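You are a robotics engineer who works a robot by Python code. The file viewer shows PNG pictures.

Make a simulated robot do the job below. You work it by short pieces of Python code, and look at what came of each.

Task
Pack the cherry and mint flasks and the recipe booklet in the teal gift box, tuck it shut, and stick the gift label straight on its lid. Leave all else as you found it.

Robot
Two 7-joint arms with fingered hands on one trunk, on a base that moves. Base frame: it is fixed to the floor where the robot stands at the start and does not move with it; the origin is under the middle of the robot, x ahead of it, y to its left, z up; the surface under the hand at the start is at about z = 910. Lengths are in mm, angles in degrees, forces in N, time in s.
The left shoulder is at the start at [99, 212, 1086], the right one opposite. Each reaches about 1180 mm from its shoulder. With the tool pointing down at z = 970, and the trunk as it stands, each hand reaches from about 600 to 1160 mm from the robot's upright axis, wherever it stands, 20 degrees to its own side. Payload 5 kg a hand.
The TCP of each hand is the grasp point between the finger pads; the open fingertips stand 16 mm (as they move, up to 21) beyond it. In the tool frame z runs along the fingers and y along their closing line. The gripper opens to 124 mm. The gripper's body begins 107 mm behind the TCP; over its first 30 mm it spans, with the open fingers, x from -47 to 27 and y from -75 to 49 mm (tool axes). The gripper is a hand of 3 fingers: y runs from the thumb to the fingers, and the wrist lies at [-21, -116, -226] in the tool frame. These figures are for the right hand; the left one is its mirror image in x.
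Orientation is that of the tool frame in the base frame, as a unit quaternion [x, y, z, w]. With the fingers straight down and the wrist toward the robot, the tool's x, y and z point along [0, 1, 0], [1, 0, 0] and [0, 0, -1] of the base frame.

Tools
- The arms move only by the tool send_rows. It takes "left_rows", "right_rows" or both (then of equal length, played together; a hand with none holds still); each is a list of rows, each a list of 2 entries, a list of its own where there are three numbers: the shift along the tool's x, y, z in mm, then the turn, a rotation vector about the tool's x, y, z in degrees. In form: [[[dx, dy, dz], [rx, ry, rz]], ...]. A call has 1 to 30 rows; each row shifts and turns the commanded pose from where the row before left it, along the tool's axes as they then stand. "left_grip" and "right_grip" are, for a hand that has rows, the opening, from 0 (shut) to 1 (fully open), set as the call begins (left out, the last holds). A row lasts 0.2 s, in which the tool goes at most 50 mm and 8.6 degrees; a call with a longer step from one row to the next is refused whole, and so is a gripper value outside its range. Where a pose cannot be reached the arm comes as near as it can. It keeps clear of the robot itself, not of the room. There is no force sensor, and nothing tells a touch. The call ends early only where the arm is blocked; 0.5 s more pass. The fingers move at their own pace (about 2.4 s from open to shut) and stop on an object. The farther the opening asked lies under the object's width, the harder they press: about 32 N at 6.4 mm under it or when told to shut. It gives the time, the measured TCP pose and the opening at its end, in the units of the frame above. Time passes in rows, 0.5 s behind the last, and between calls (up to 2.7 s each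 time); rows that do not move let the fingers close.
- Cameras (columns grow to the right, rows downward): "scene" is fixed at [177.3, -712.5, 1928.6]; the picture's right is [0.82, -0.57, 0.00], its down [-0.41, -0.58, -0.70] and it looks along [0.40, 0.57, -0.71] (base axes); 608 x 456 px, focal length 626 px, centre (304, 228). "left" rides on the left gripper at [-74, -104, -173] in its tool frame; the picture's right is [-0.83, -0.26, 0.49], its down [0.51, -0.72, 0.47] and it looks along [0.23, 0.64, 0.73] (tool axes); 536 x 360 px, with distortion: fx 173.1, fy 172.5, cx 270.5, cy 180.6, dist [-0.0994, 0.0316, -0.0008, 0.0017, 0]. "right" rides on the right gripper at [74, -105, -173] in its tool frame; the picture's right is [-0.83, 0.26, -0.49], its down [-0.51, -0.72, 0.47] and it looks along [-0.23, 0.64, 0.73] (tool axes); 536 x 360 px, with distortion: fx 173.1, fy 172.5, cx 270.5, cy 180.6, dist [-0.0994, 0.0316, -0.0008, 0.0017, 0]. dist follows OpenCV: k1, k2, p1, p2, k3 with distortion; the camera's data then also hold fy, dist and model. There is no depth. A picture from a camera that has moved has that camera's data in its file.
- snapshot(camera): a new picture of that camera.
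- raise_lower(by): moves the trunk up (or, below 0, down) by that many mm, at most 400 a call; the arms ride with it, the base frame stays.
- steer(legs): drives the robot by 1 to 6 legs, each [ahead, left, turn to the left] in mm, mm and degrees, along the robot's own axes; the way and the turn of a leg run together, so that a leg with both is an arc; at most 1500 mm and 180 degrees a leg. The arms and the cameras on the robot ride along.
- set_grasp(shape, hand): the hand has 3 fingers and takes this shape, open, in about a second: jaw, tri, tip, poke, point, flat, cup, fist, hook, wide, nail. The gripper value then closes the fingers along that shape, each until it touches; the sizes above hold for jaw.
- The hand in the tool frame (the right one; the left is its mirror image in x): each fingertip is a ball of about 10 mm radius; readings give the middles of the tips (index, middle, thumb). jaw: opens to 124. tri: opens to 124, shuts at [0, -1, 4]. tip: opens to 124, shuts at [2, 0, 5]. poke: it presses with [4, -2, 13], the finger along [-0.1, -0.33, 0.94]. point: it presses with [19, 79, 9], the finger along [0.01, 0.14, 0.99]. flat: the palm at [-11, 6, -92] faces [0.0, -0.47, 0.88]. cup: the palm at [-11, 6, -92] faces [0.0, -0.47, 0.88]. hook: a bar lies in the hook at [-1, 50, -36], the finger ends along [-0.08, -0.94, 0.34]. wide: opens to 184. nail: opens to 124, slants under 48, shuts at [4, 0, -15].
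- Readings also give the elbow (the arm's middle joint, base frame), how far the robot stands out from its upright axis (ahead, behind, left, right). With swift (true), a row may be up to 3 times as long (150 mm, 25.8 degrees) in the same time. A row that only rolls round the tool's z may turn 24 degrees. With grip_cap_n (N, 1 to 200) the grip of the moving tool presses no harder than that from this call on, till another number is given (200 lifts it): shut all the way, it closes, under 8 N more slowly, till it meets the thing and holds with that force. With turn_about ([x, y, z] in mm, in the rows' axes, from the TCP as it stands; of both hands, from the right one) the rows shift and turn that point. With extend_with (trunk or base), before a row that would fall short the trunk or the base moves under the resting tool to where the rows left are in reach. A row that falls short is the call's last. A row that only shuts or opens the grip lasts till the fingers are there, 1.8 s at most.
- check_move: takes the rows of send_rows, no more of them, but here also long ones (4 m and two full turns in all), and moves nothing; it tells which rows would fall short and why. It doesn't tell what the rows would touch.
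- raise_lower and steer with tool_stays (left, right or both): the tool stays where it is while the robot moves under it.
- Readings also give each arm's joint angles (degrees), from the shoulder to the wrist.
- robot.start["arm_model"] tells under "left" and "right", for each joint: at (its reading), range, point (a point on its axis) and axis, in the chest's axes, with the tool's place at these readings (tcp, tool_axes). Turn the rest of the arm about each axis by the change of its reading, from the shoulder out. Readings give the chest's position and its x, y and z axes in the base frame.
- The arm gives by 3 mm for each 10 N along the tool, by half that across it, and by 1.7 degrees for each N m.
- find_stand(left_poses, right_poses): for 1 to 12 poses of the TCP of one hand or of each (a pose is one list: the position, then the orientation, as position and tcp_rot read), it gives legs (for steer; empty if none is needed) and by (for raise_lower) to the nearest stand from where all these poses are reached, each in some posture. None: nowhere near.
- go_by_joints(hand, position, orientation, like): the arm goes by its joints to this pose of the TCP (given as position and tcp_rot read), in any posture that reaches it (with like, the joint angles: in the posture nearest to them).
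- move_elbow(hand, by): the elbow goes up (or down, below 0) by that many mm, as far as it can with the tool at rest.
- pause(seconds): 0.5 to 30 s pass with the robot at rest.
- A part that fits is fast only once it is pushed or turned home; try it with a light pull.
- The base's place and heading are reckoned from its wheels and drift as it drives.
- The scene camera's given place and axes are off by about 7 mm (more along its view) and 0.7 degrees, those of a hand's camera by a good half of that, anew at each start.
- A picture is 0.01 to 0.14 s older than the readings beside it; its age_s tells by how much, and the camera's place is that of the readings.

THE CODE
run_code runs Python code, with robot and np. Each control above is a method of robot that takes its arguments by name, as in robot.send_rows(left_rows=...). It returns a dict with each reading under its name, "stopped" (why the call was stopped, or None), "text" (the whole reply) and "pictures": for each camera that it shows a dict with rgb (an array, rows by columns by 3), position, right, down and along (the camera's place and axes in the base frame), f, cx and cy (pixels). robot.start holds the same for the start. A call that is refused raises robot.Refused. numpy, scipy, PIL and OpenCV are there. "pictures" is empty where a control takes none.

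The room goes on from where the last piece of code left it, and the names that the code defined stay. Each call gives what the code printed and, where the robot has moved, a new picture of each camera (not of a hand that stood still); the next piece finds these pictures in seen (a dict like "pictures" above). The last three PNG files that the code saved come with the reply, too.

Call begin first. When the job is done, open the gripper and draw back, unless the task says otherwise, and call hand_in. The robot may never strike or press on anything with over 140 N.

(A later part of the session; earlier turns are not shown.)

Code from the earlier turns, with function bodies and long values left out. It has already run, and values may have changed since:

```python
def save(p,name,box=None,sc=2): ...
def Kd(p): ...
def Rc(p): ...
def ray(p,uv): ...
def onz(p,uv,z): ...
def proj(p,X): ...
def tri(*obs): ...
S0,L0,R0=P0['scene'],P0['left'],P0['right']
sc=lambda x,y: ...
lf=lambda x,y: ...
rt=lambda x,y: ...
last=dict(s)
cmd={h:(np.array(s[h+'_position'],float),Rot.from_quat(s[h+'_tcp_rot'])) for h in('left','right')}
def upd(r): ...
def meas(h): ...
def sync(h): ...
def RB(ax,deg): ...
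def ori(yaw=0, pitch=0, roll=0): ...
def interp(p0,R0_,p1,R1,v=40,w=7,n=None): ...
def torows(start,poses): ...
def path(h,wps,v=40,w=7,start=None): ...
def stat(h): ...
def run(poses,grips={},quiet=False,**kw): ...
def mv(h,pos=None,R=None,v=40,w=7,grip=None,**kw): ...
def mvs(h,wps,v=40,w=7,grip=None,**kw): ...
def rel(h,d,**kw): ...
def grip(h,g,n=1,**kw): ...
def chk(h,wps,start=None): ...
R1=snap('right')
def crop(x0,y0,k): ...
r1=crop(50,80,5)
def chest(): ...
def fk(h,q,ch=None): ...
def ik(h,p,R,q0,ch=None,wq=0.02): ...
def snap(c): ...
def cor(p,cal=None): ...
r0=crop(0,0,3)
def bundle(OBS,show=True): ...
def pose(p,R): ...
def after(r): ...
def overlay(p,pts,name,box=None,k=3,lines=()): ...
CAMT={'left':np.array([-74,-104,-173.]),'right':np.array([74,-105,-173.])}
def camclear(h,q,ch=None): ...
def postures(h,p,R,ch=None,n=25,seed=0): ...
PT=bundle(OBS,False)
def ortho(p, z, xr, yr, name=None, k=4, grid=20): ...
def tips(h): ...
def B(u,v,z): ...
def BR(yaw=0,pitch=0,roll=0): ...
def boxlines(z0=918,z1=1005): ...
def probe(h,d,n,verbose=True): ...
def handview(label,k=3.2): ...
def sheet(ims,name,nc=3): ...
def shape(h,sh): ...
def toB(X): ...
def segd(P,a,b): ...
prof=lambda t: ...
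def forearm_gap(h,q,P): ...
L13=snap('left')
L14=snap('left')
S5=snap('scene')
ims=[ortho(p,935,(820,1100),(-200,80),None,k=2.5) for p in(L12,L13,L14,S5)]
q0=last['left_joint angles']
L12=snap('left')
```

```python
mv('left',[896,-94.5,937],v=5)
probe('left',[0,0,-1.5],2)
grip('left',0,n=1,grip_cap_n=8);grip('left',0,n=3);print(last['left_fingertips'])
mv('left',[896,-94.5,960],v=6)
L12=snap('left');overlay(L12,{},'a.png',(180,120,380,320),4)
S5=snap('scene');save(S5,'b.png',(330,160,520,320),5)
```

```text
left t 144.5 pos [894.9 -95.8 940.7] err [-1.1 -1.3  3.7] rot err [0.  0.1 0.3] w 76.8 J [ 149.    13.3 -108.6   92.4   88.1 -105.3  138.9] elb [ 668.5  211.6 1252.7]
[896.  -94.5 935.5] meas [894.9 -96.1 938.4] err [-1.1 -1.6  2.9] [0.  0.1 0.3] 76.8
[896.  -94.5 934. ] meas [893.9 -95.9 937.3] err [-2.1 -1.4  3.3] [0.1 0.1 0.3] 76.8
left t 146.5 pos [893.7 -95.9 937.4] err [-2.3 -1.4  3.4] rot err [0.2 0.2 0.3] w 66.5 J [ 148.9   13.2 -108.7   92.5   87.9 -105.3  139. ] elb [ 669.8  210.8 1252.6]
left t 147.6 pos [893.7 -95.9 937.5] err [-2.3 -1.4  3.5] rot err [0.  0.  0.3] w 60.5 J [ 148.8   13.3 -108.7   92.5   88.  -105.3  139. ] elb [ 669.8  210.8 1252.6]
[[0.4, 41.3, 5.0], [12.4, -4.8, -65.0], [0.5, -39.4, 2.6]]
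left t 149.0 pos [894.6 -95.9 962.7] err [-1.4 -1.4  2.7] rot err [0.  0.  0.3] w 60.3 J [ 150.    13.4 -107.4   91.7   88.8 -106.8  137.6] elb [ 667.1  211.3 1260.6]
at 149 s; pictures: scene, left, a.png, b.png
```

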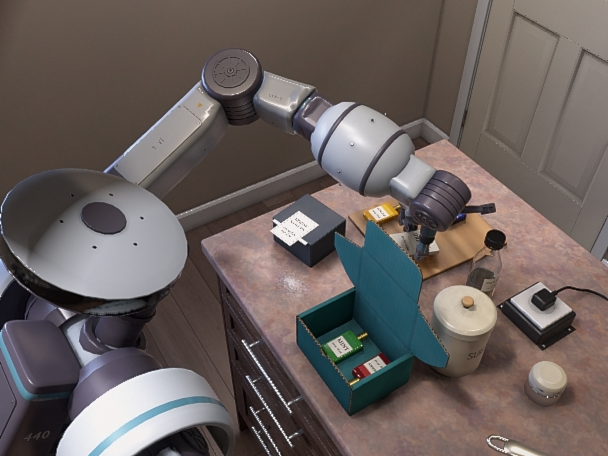

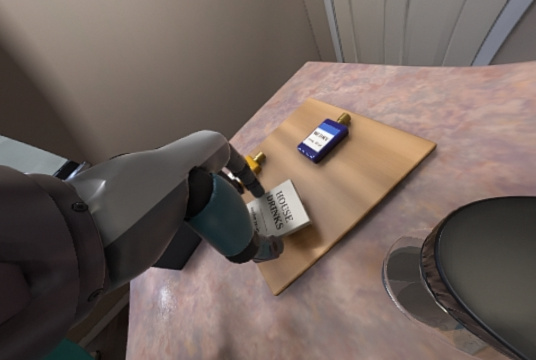

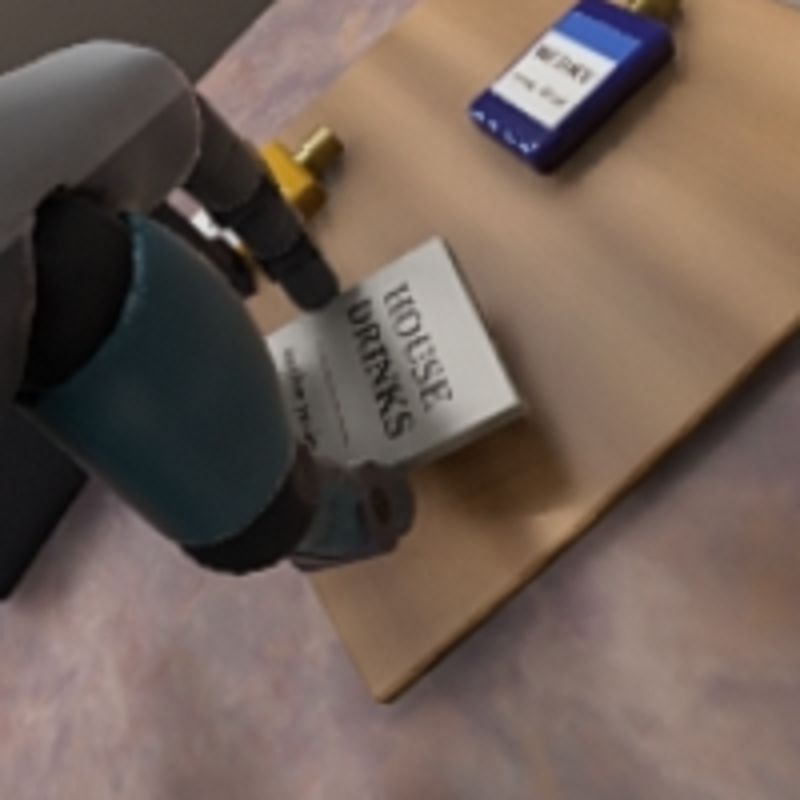

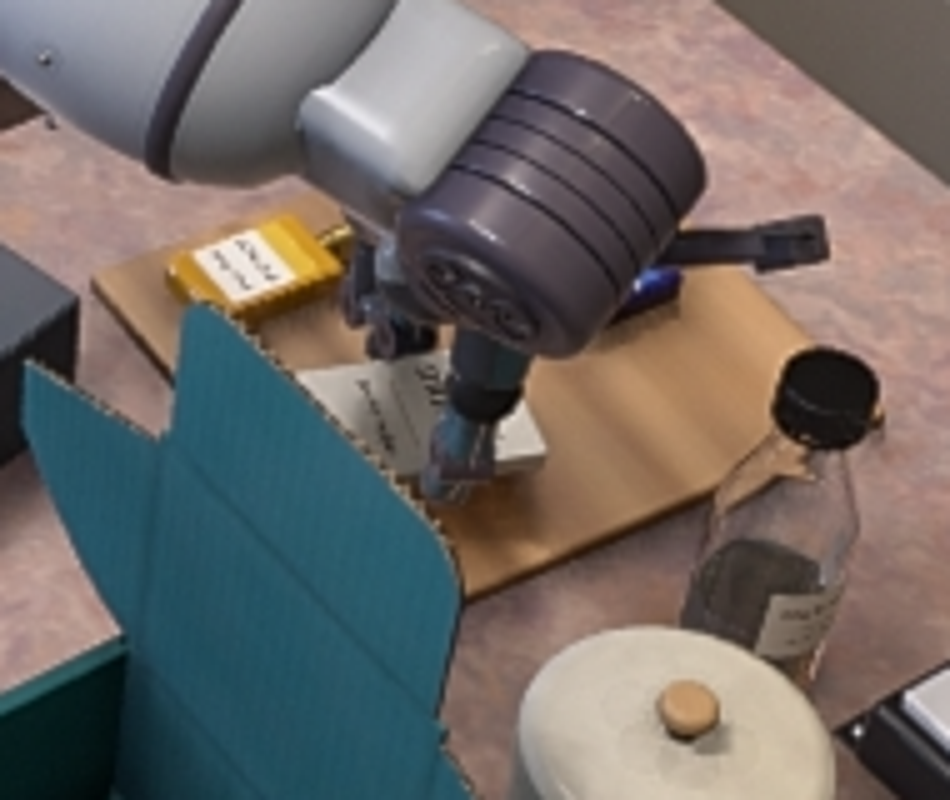

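```python
mvs('left',[([900,-70,1040],ori(60),15),([880,10,1070],ori(10),25),([760,20,1080],ori(-50),25),([625,0,1080],BR(-90),25),(B(-10,-3,1050),BR(-90,4),25)],w=6)
L9=snap('left');S4=snap('scene')
overlay(L9,{},'a.png',(150,60,450,360),3.5,boxlines())
overlay(S4,{},'b.png',(260,200,460,430),4.5,boxlines()[:1])
```

```text
left t 159.0 pos [ 615.5 -236.6 1052.3] err [-0.3 -1.7  2.3] rot err [0.3 0.2 0.2] w 0.0 J [143.8  26.5 -81.1 121.3 106.1 -59.3   4. ] elb [ 649.7  317.6 1222.6]
at 159 s; pictures: scene, left, a.png, b.png
```

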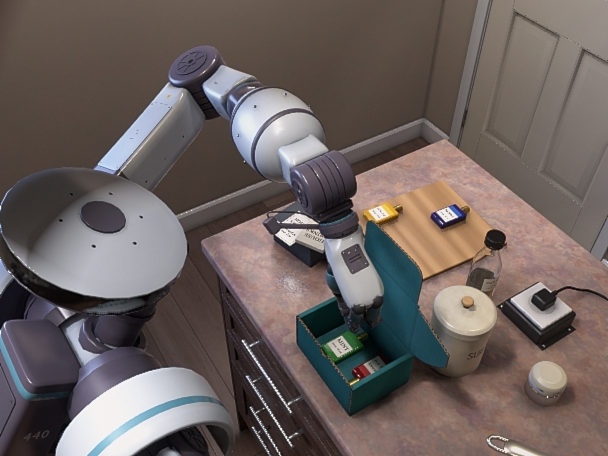

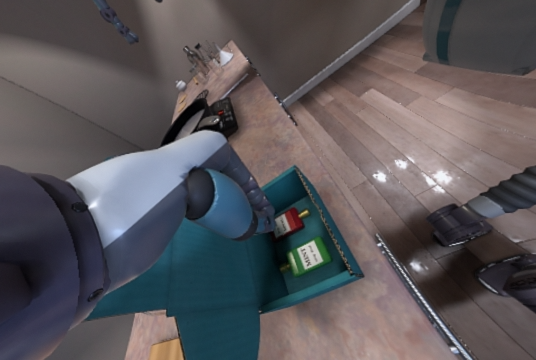

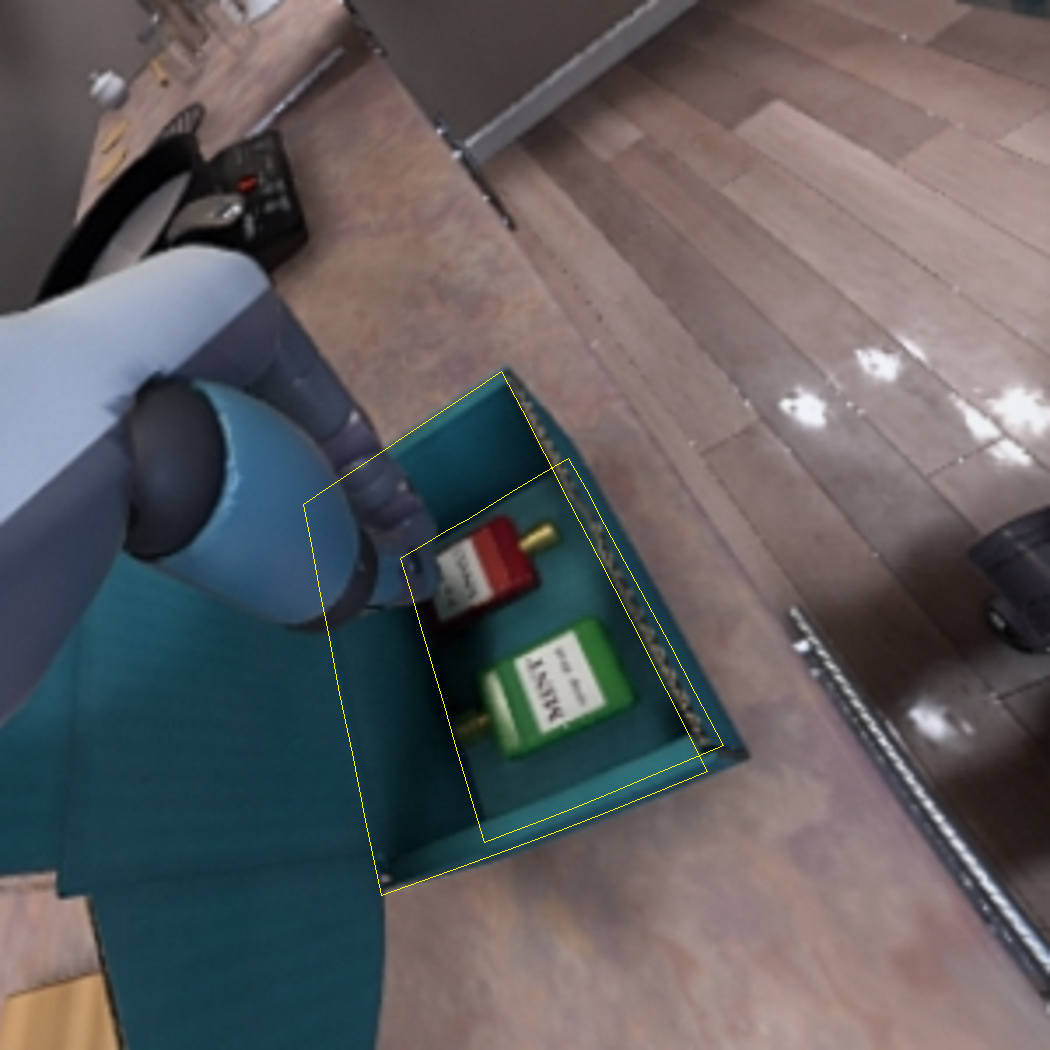

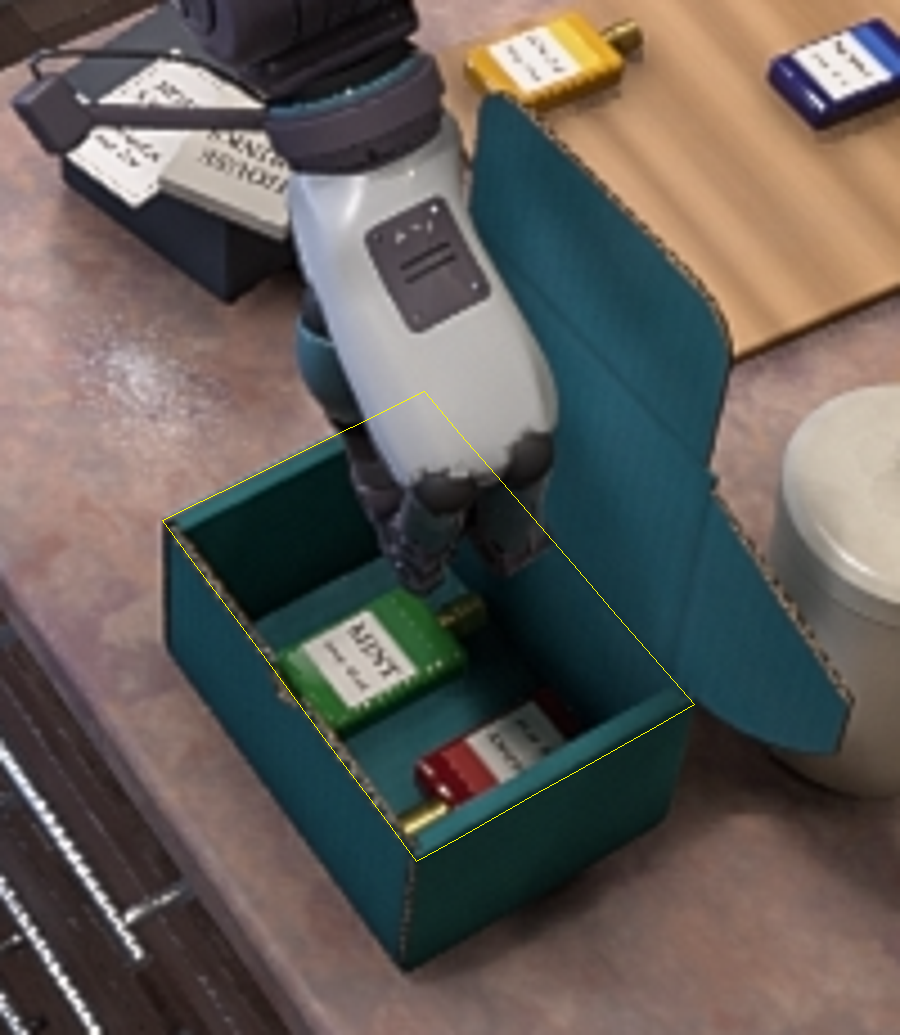

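```python
mvs('left',[(B(-10,0,1100),BR(-90)),([640,0,1130],ori(-70))],grip=1)
L15=snap('left')
mvs('left',[([760,130,1130],ori(-20))])
L16=snap('left');S6=snap('scene')
save(S6,'a.png',(250,170,380,290),7)
save(L15,'b.png',(180,160,400,360),4)
save(L16,'c.png',(250,130,480,360),4)
```

```text
left t 161.5 pos [ 639.    -3.2 1133.8] err [-1.  -3.2  3.8] rot err [-0.2  0.3  0. ] w 122.1 J [148.6  56.1 -75.3 126.6 116.9 -71.    7.2] elb [ 499.2  511.6 1207.6]
left t 163.6 pos [ 759.4  128.6 1133.2] err [-0.6 -1.4  3.2] rot err [-0.   0.3  0.3] w 122.1 J [149.8  62.7 -79.5 121.3  92.  -83.1  41.7] elb [ 453.9  542.  1193.8]
at 164 s; pictures: scene, left, a.png, b.png, c.png
```

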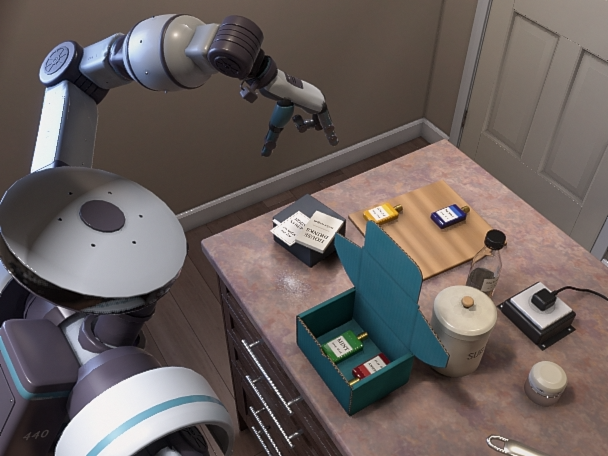

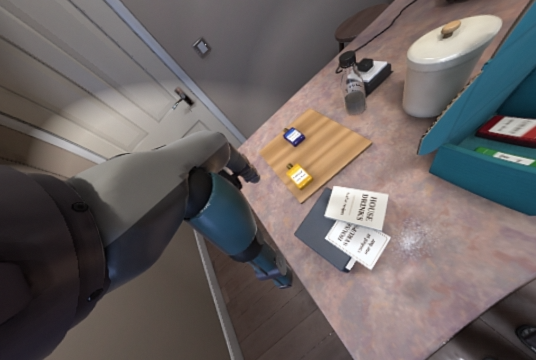

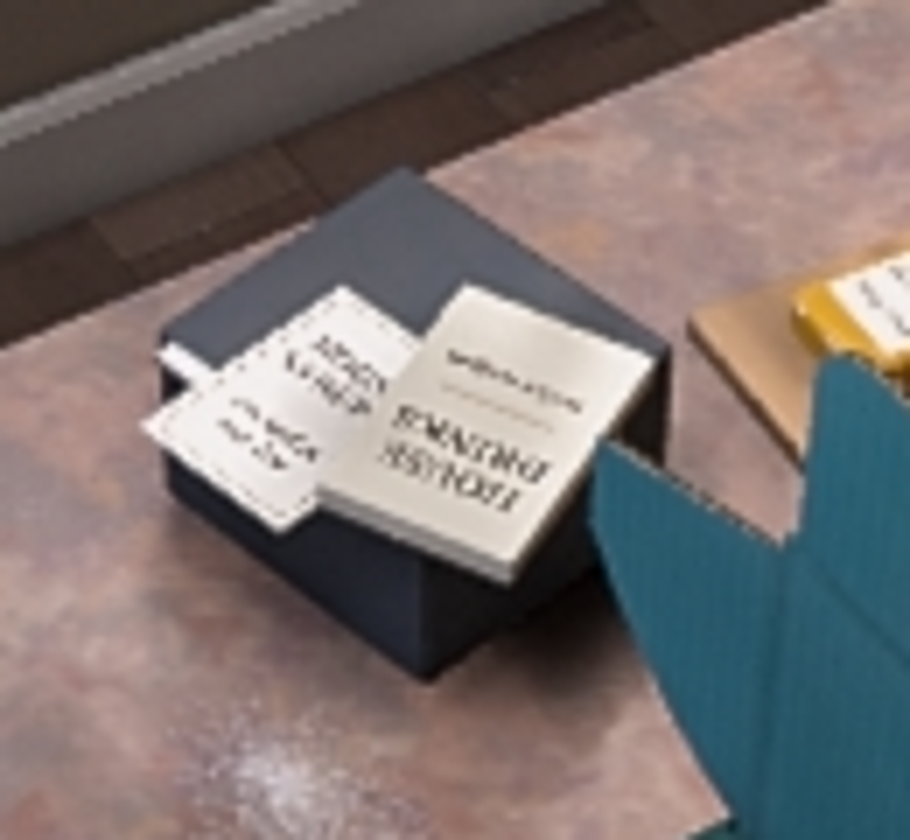

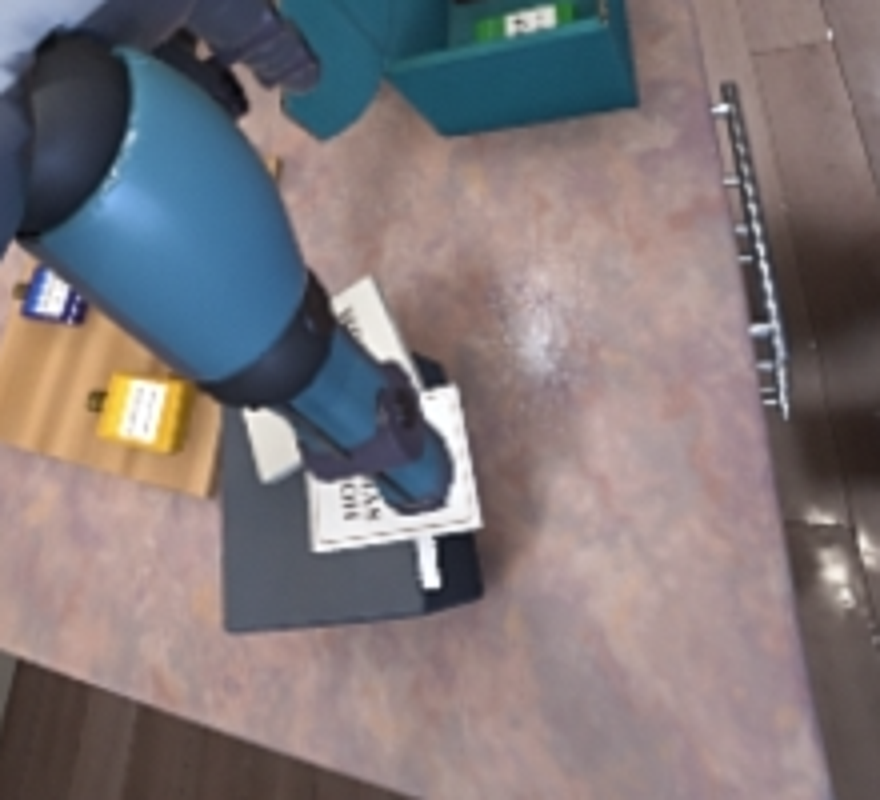

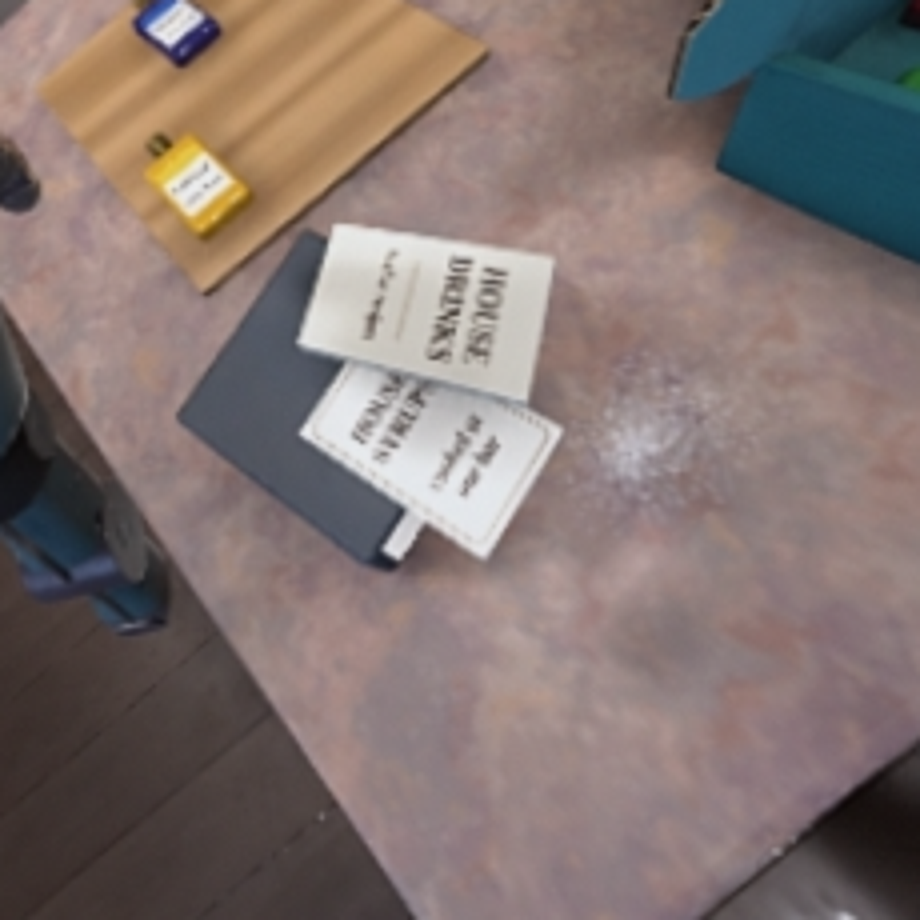

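```python
s6=crop(250,170,7);l16=crop(250,130,4);l15=crop(180,160,4)
cs=[]
for n,a,b,c_ in[('FL',(467,283),(299,341),(265,483)),('FR',(659,352),(335,224),None),('NR',(511,565),(555,259),(371,276)),('NL',(317,486),(528,401),None)]:
    ob=[(cor(S6),s6(*a)),(cor(L16),l16(*b))]+([(cor(L15),l15(*c_))] if c_ else [])
    X,e=tri(*ob);print(n,X,e);cs.append(X)
cs=np.array(cs);print(cs.mean(0),np.degrees(np.arctan2(*((cs[0]+cs[1]-cs[2]-cs[3])[[1,0]]))))
for n,a,b in[('labFL',(341,285),(300,433)),('labNL',(139,430),(485,558)),('labNR',(279,534),(565,427)),('blkFL',(405,167),(176,415)),('blkFR',(670,348),(306,228))]:
    print(n,*tri((cor(S6),s6(*a)),(cor(L16),l16(*b))))
print({k:PT[k] for k in PT if k[:3] in('lab','blk')})
ortho(L16,997,(640,830),(-50,150),'a.png',k=5)
```

```text
FL [760.6  68.8 998.3] [2.7, 0.3, 2.5]
FR [790.9  12.9 997.6] [2.5, 2.5]
NR [704.8 -30.4 995.2] [2.3, 1.1, 1.8]
NL [676.8  26.4 997.6] [1.3, 1.3]
[733.3  19.4 997.2] 26.75825358930264
labFL [734.8  98.5 990.5] [1.4, 1.4]
labNL [651.5  83.2 988.7] [0.9, 0.9]
labNR [662.1  24.2 988.3] [1.0, 1.0]
blkFL [785.8 136.1 985.2] [1.0, 1.0]
blkFR [804.2  21.2 986.9] [0.4, 0.4]
{'lab_FL': array([736.8,  97.3, 991.1]), 'lab_FR': array([747.4,  38.4, 989.7]), 'lab_NR': array([664. ,  23.4, 988.2]), 'lab_NL': array([653.4,  82.7, 989.7]), 'blkFL': array([785.6, 133.5, 987.6]), 'blkFR': array([806.8,  20.2, 986.6]), 'blkNR': array([701.3,   1.9, 986.4])}
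at 164 s; pictures: a.png
```

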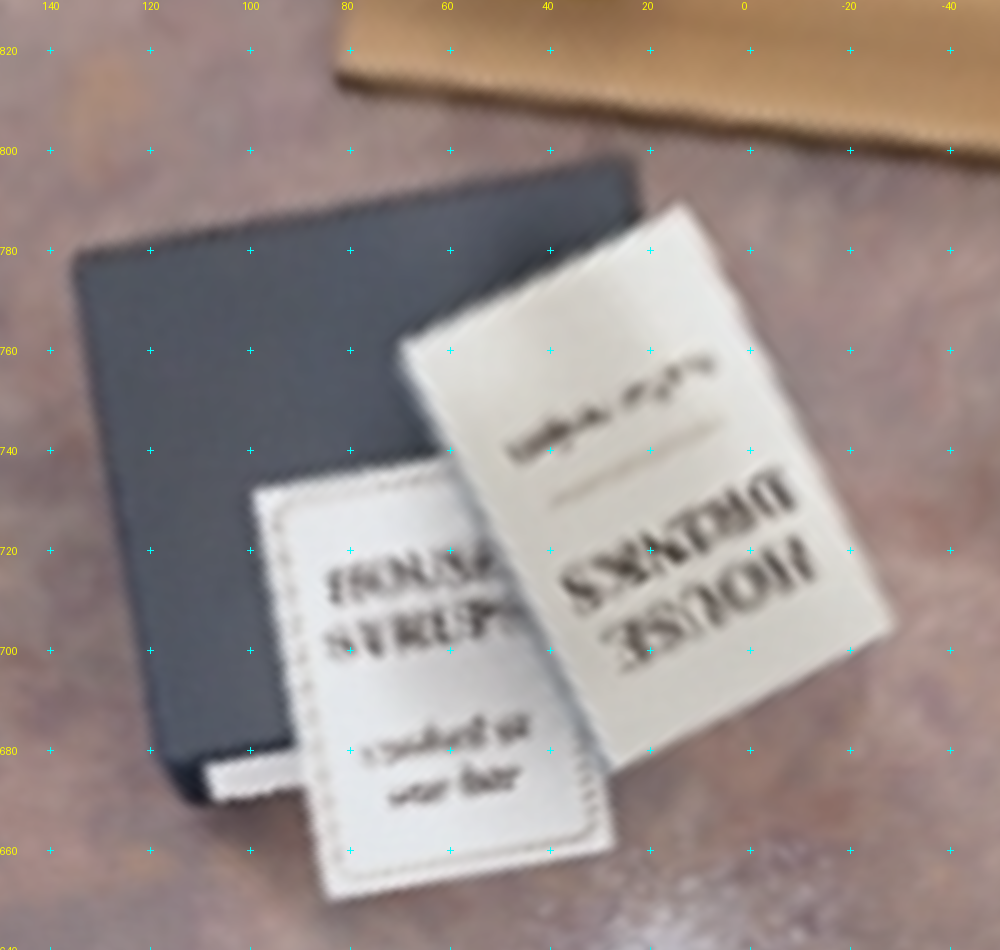

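```python
Rb1=ori(-63.2)*RB('x',3);Rb2=ori(-125)
q0=last['left_joint angles']
for p,R in[([733,20,1000],Rb1),([789,32,996],Rb2)]:
    q,e,a=ik('left',np.array(p),R,q0);print(q,e,camclear('left',q),fk('left',q)[2][3])
mvs('left',[([733,22,1080],Rb1),([733,21,1018],None,12)],grip=76/124)
grip('left',76/124,n=2);print(tips('left'))
L17=snap('left');S7=snap('scene')
ortho(L17,997,(640,830),(-50,150),'a.png',k=5)
overlay(S7,{str(i):t for i,t in enumerate(tips('left'))},'b.png',(250,150,380,280),7)
```

```text
[134.5  56.3 -79.7 123.5 100.1 -67.8   6.1] 0.002215717861452125 (-7, 109) [ 518.1  511.9 1133.8]
[119.6  41.6 -64.   97.8 122.6 -96.5 -61.6] 0.006151369703424057 (99, 46) [ 605.6  427.4 1057.1]
left t 166.7 pos [ 732.4   18.7 1021. ] err [-0.6 -2.3  3. ] rot err [0.2 0.3 0.2] w 76.6 J [139.   55.7 -81.1 122.4 103.2 -68.7   6.2] elb [ 519.   508.7 1151.5]
left t 167.2 pos [ 732.1   18.8 1020.5] err [-0.9 -2.2  2.5] rot err [0.2 0.3 0.2] w 76.6 J [139.   55.7 -81.1 122.4 103.2 -68.7   6.2] elb [ 517.9  508.2 1149.7]
[[ 752.9  -22.8 1013.3]
 [ 742.    25.4 1077.8]
 [ 710.1   63.1 1019.1]]
at 167 s; pictures: scene, left, a.png, b.png
```

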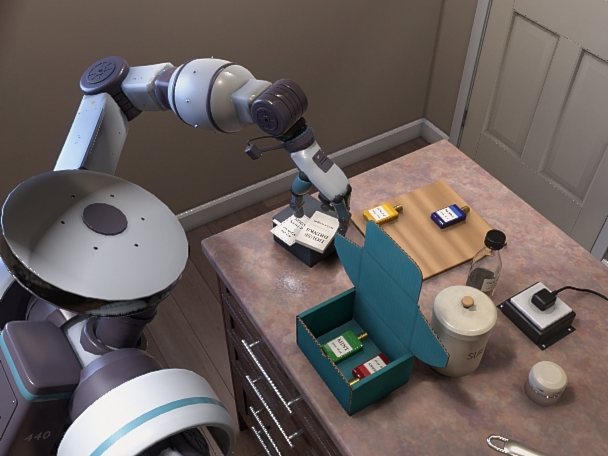

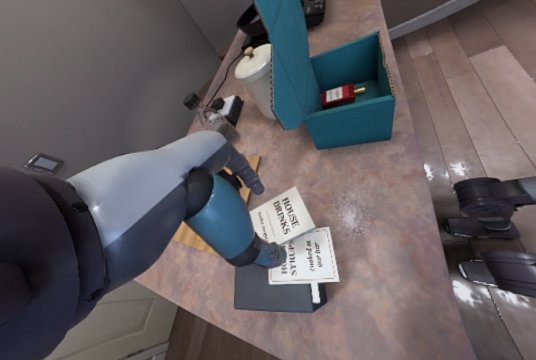

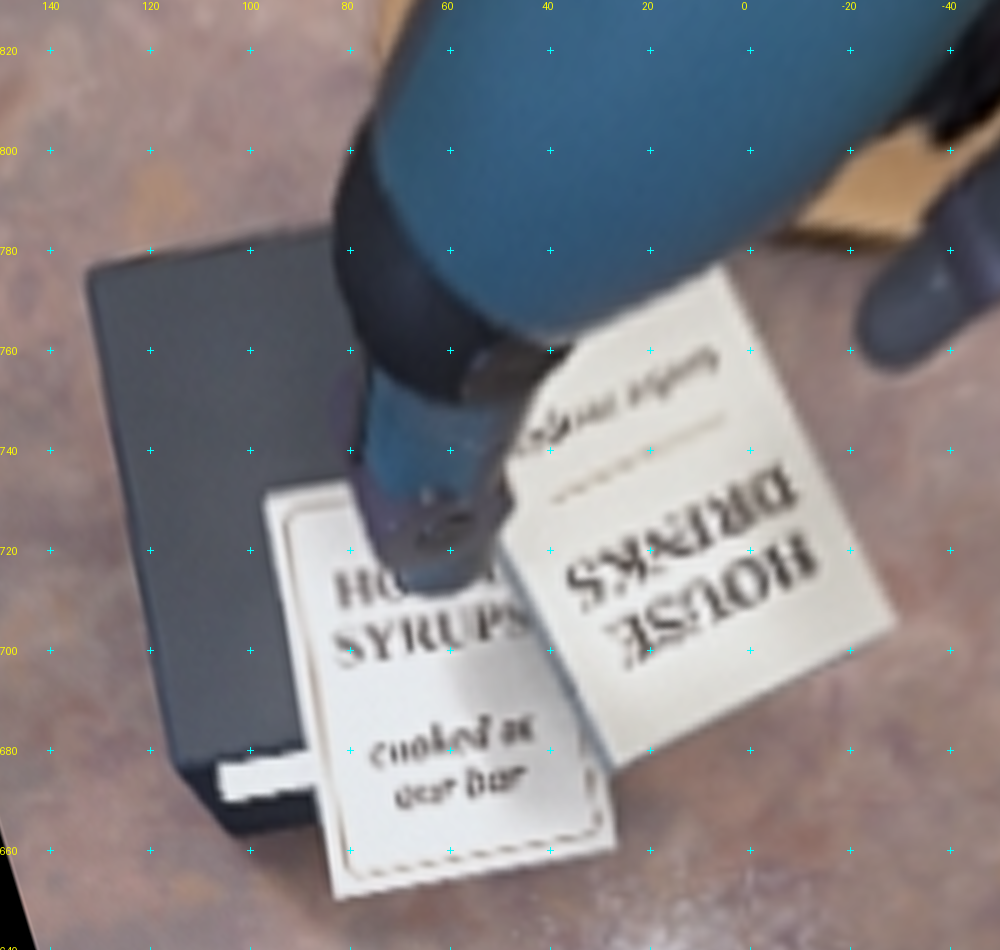

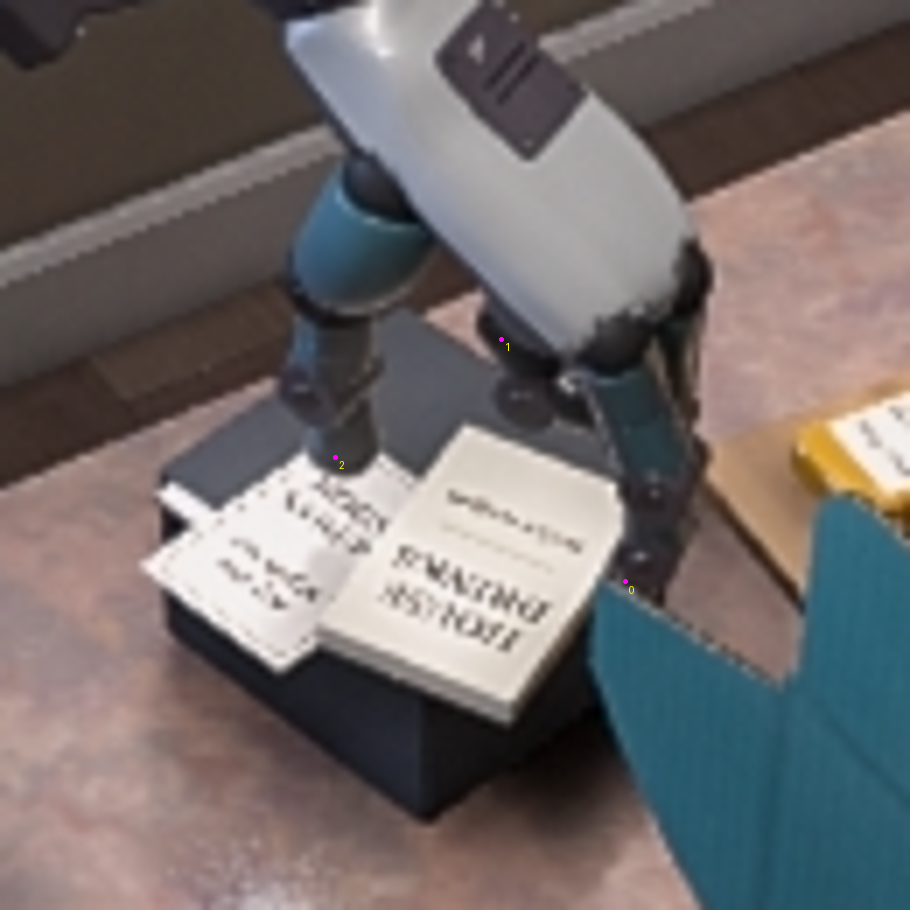

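```python
for yaw in(-110,-118):
    print(yaw)
    for j3 in(-80,-100,-120,-140):
        q0=np.array([150,45,j3,110,130,-60,-40.]);q,e,a=ik('left',np.array([789,35,996]),ori(yaw),q0);print(q,round(e,1),camclear('left',q),fk('left',q)[2][3])
```

```text
-110
[138.7  48.6 -88.9 101.8 130.8 -77.5 -57.3] 0.0 (79, 75) [ 563.1  468.  1151.6]
[145.4  48.3 -98.  101.8 135.2 -73.9 -60.7] 0.0 (77, 78) [ 555.3  466.6 1185.8]
[ 151.7   47.4 -106.5  101.8  139.8  -70.8  -64.3] 0.0 (74, 81) [ 547.8  461.7 1218.3]
[ 157.4   46.  -114.3  101.8  144.4  -68.1  -68. ] 0.0 (71, 83) [ 540.9  454.1 1248.6]
-118
[137.6  46.7 -87.8  99.5 132.5 -82.3 -64.1] 0.0 (88, 65) [ 575.   456.5 1148.3]
[144.2  46.5 -96.8  99.5 136.8 -78.8 -67.6] 0.0 (85, 69) [ 567.3  455.5 1182.4]
[ 150.3   45.7 -105.2   99.5  141.2  -75.8  -71.2] 0.0 (82, 72) [ 559.9  451.  1214.8]
[ 155.8   44.4 -112.9   99.5  145.7  -73.1  -74.9] 0.0 (79, 75) [ 553.   443.6 1245.2]
at 167 s; pictures: none, as the robot has not moved
```

```python
c0=cmd['left'];r=upd(robot.move_elbow(hand='left',by=80));stat('left')
mv('left',[733.5,20.5,1003],v=5)
probe('left',[0,0,-2],4)
```

```text
left t 168.5 pos [ 730.8   18.3 1019.7] err [-2.2 -2.7  1.7] rot err [0.3 0.4 0.2] w 76.6 J [ 156.4   55.4 -102.2  122.4  109.6  -58.3    2.9] elb [ 489.7  507.7 1224.6]
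left t 169.8 pos [ 732.6   18.4 1005.7] err [-0.9 -2.1  2.7] rot err [0.2 0.3 0.2] w 76.6 J [149.4  56.2 -95.5 123.1 105.7 -60.8   4.5] elb [ 500.3  507.6 1195.4]
[ 733.5   20.5 1001. ] meas [ 732.8   17.9 1004.3] err [-0.7 -2.6  3.3] [0.2 0.4 0.2] 76.6
[733.5  20.5 999. ] meas [ 732.    17.8 1001.7] err [-1.5 -2.7  2.7] [0.2 0.4 0.2] 76.6
[733.5  20.5 997. ] meas [733.   18.2 999.4] err [-0.5 -2.3  2.4] [0.2 0.4 0.2] 76.6
[733.5  20.5 995. ] meas [732.7  18.6 997.9] err [-0.8 -1.9  2.9] [0.2 0.3 0.2] 76.6
at 172 s; pictures: scene, left
```

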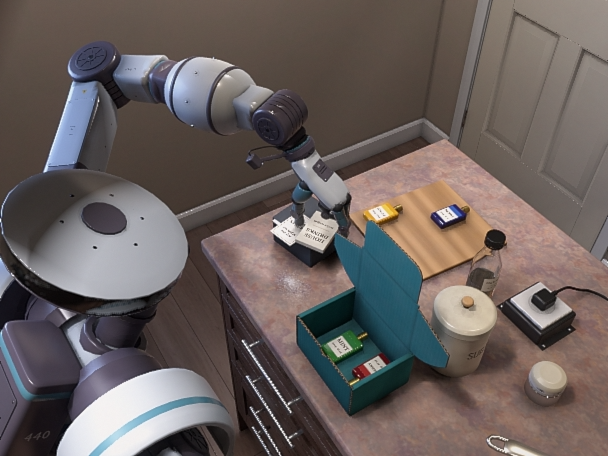

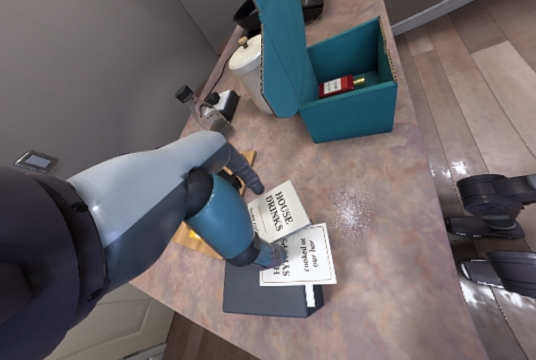

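```python
def rerr(h): return np.degrees((meas(h)[1]*cmd[h][1].inv()).as_rotvec())
e0=rerr('left')
for i in range(5):
    probe('left',[0,0,-1],1)
    if np.linalg.norm(rerr('left')-e0)>0.22: print('touch');break
L17=snap('left');S7=snap('scene')
overlay(L17,{},'a.png',(200,150,360,320),5)
overlay(S7,{},'b.png',(260,170,370,280),8)
```

```text
[733.5  20.5 994. ] meas [732.7  18.6 997.6] err [-0.8 -1.9  3.6] [0.1 0.1 0.2] 76.6
[733.5  20.5 993. ] meas [732.6  18.6 997.5] err [-0.9 -1.9  4.5] [0.3 0.3 0.2] 76.8
[733.5  20.5 992. ] meas [732.6  18.4 998.5] err [-0.9 -2.1  6.5] [0.3 0.3 0.2] 76.7
[733.5  20.5 991. ] meas [732.5  18.3 998.3] err [-1.  -2.2  7.3] [0.5 0.3 0.3] 76.7
touch
at 173 s; pictures: scene, a.png, b.png
```

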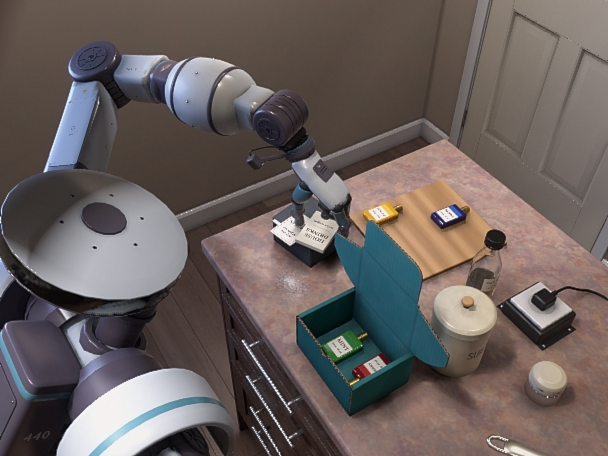

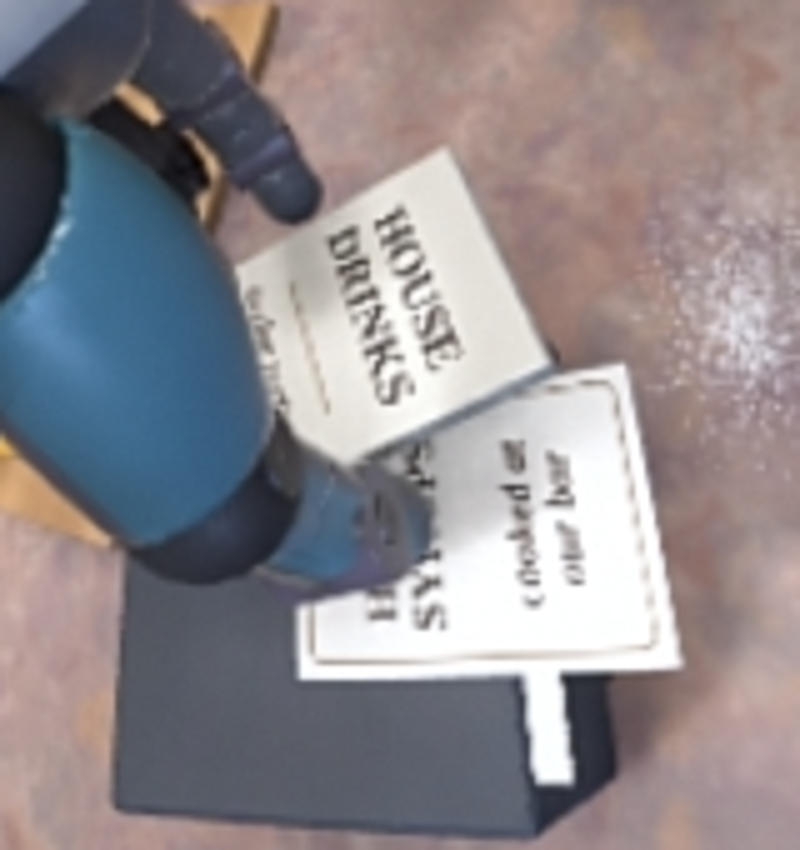

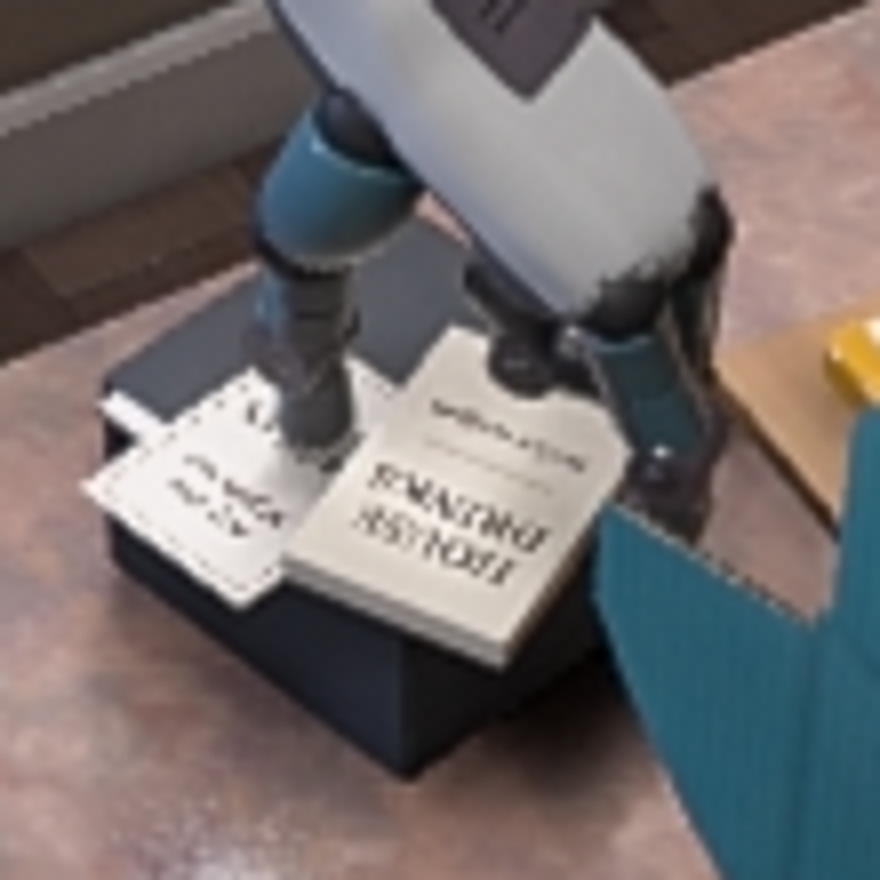

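```python
mv('left',[733.5,20.5,995.3])
grip('left',0,n=1,grip_cap_n=6);grip('left',0,n=3);print(last['left_fingertips'],tips('left'))
rel('left',[0,0,6],v=3)
L17=snap('left');S7=snap('scene')
overlay(L17,{},'a.png',(200,150,360,320),5)
overlay(S7,{},'b.png',(260,170,370,280),8)
print(last['left_fingertips'])
```

```text
left t 174.0 pos [733.7  17.4 998.4] err [ 0.2 -3.1  3.1] rot err [0.2 0.4 0.2] w 76.5 J [148.6  56.2 -95.6 123.5 104.9 -60.5   4.7] elb [ 504.5  512.4 1187.9]
left t 175.5 pos [733.8  17.3 998.5] err [ 0.3 -3.2  3.2] rot err [0.2 0.4 0.2] w 60.3 J [148.6  56.2 -95.6 123.5 104.9 -60.5   4.7] elb [ 504.5  512.4 1187.9]
left t 176.2 pos [733.8  17.3 998.5] err [ 0.3 -3.2  3.2] rot err [0.3 0.4 0.3] w 60.3 J [148.6  56.2 -95.6 123.5 104.9 -60.5   4.7] elb [ 504.5  512.4 1187.9]
[[0.5, 39.8, 4.8], [12.8, -4.1, -70.4], [-0.9, -40.8, 2.8]] [[ 752.2  -17.6  991.3]
 [ 745.5   23.1 1069. ]
 [ 714.4   53.3  998.2]]
left t 177.1 pos [ 732.    17.7 1003.6] err [-1.5 -2.8  2.3] rot err [0.3 0.4 0.2] w 60.3 J [148.8  56.2 -95.1 123.2 105.4 -60.9   4.6] elb [ 501.5  508.3 1190.4]
[[0.5, 39.8, 4.8], [12.8, -4.1, -70.4], [-0.9, -40.8, 2.8]]
at 177 s; pictures: scene, left, a.png, b.png
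```

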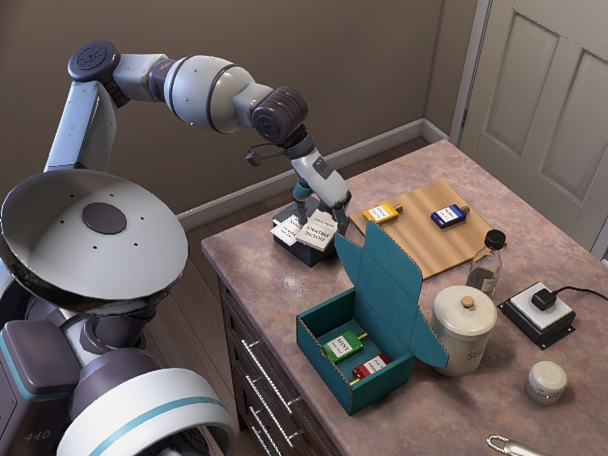

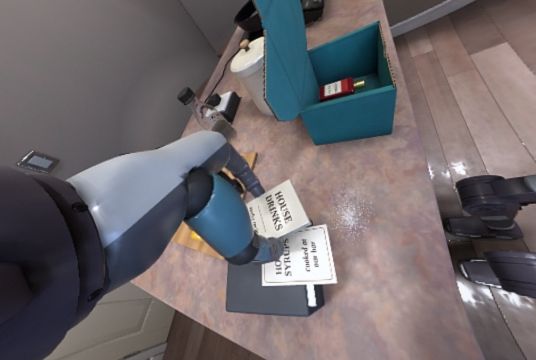

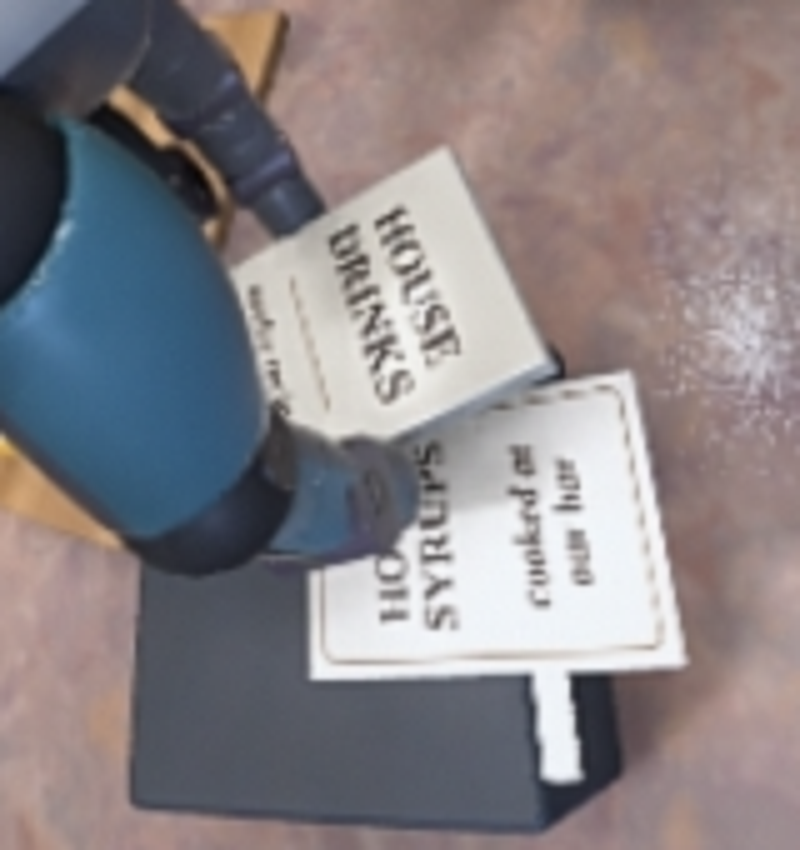

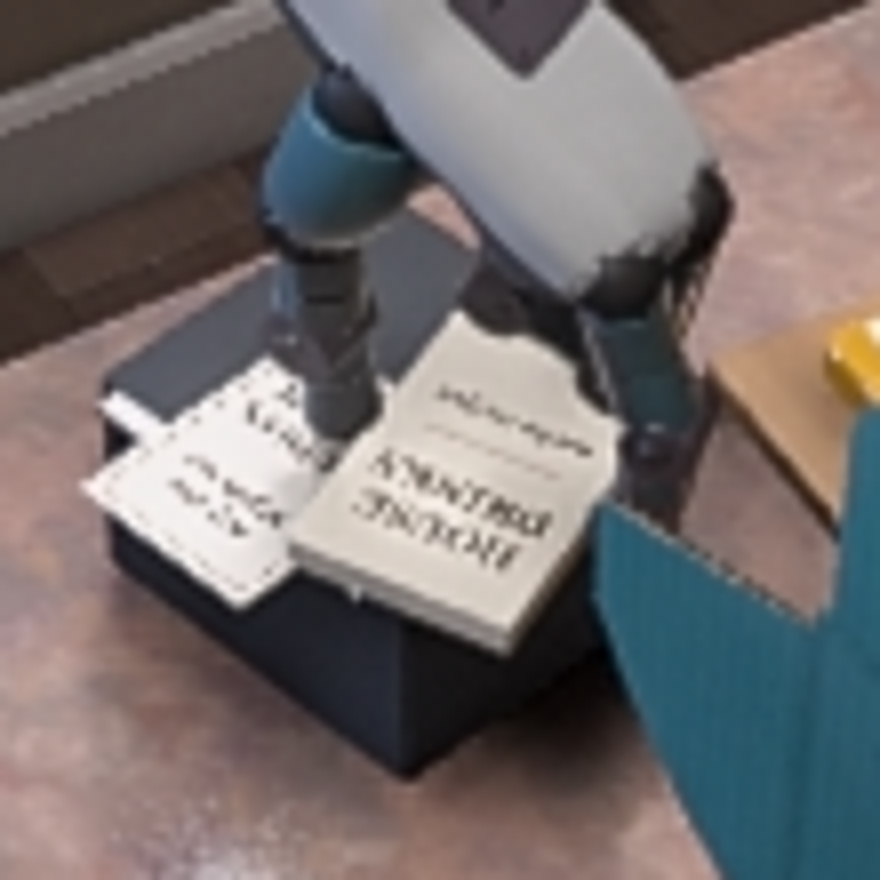

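```python
Rb2=ori(-115)*RB('x',3)
mvs('left',[([735,20.5,1003],None),([789,42,1003],Rb2,9),([789,42,995],None,4)],w=7)
grip('left',76/124,n=4)
L17=snap('left');S7=snap('scene')
overlay(L17,{},'a.png',(200,150,360,320),5)
overlay(S7,{str(i):t for i,t in enumerate(tips('left'))},'b.png',(270,160,380,270),8)
print(tips('left'),camclear('left',last['left_joint angles']))
```

```text
left t 179.6 pos [787.7  40.3 998.5] err [-1.3 -1.7  3.5] rot err [0.3 0.5 0.1] w 60.3 J [137.4  47.  -87.1 100.9 129.2 -82.3 -59.7] elb [ 573.1  459.  1153.7]
left t 181.6 pos [787.4  40.4 998.7] err [-1.6 -1.6  3.7] rot err [0.3 0.5 0.1] w 75.1 J [137.4  47.  -87.1 100.9 129.2 -82.3 -59.6] elb [ 573.1  459.  1153.7]
[[ 767.3   -1.6  991.3]
 [ 799.2   35.9 1055.6]
 [ 809.1   85.3  998.6]] (86, 68)
at 182 s; pictures: scene, left, a.png, b.png
```

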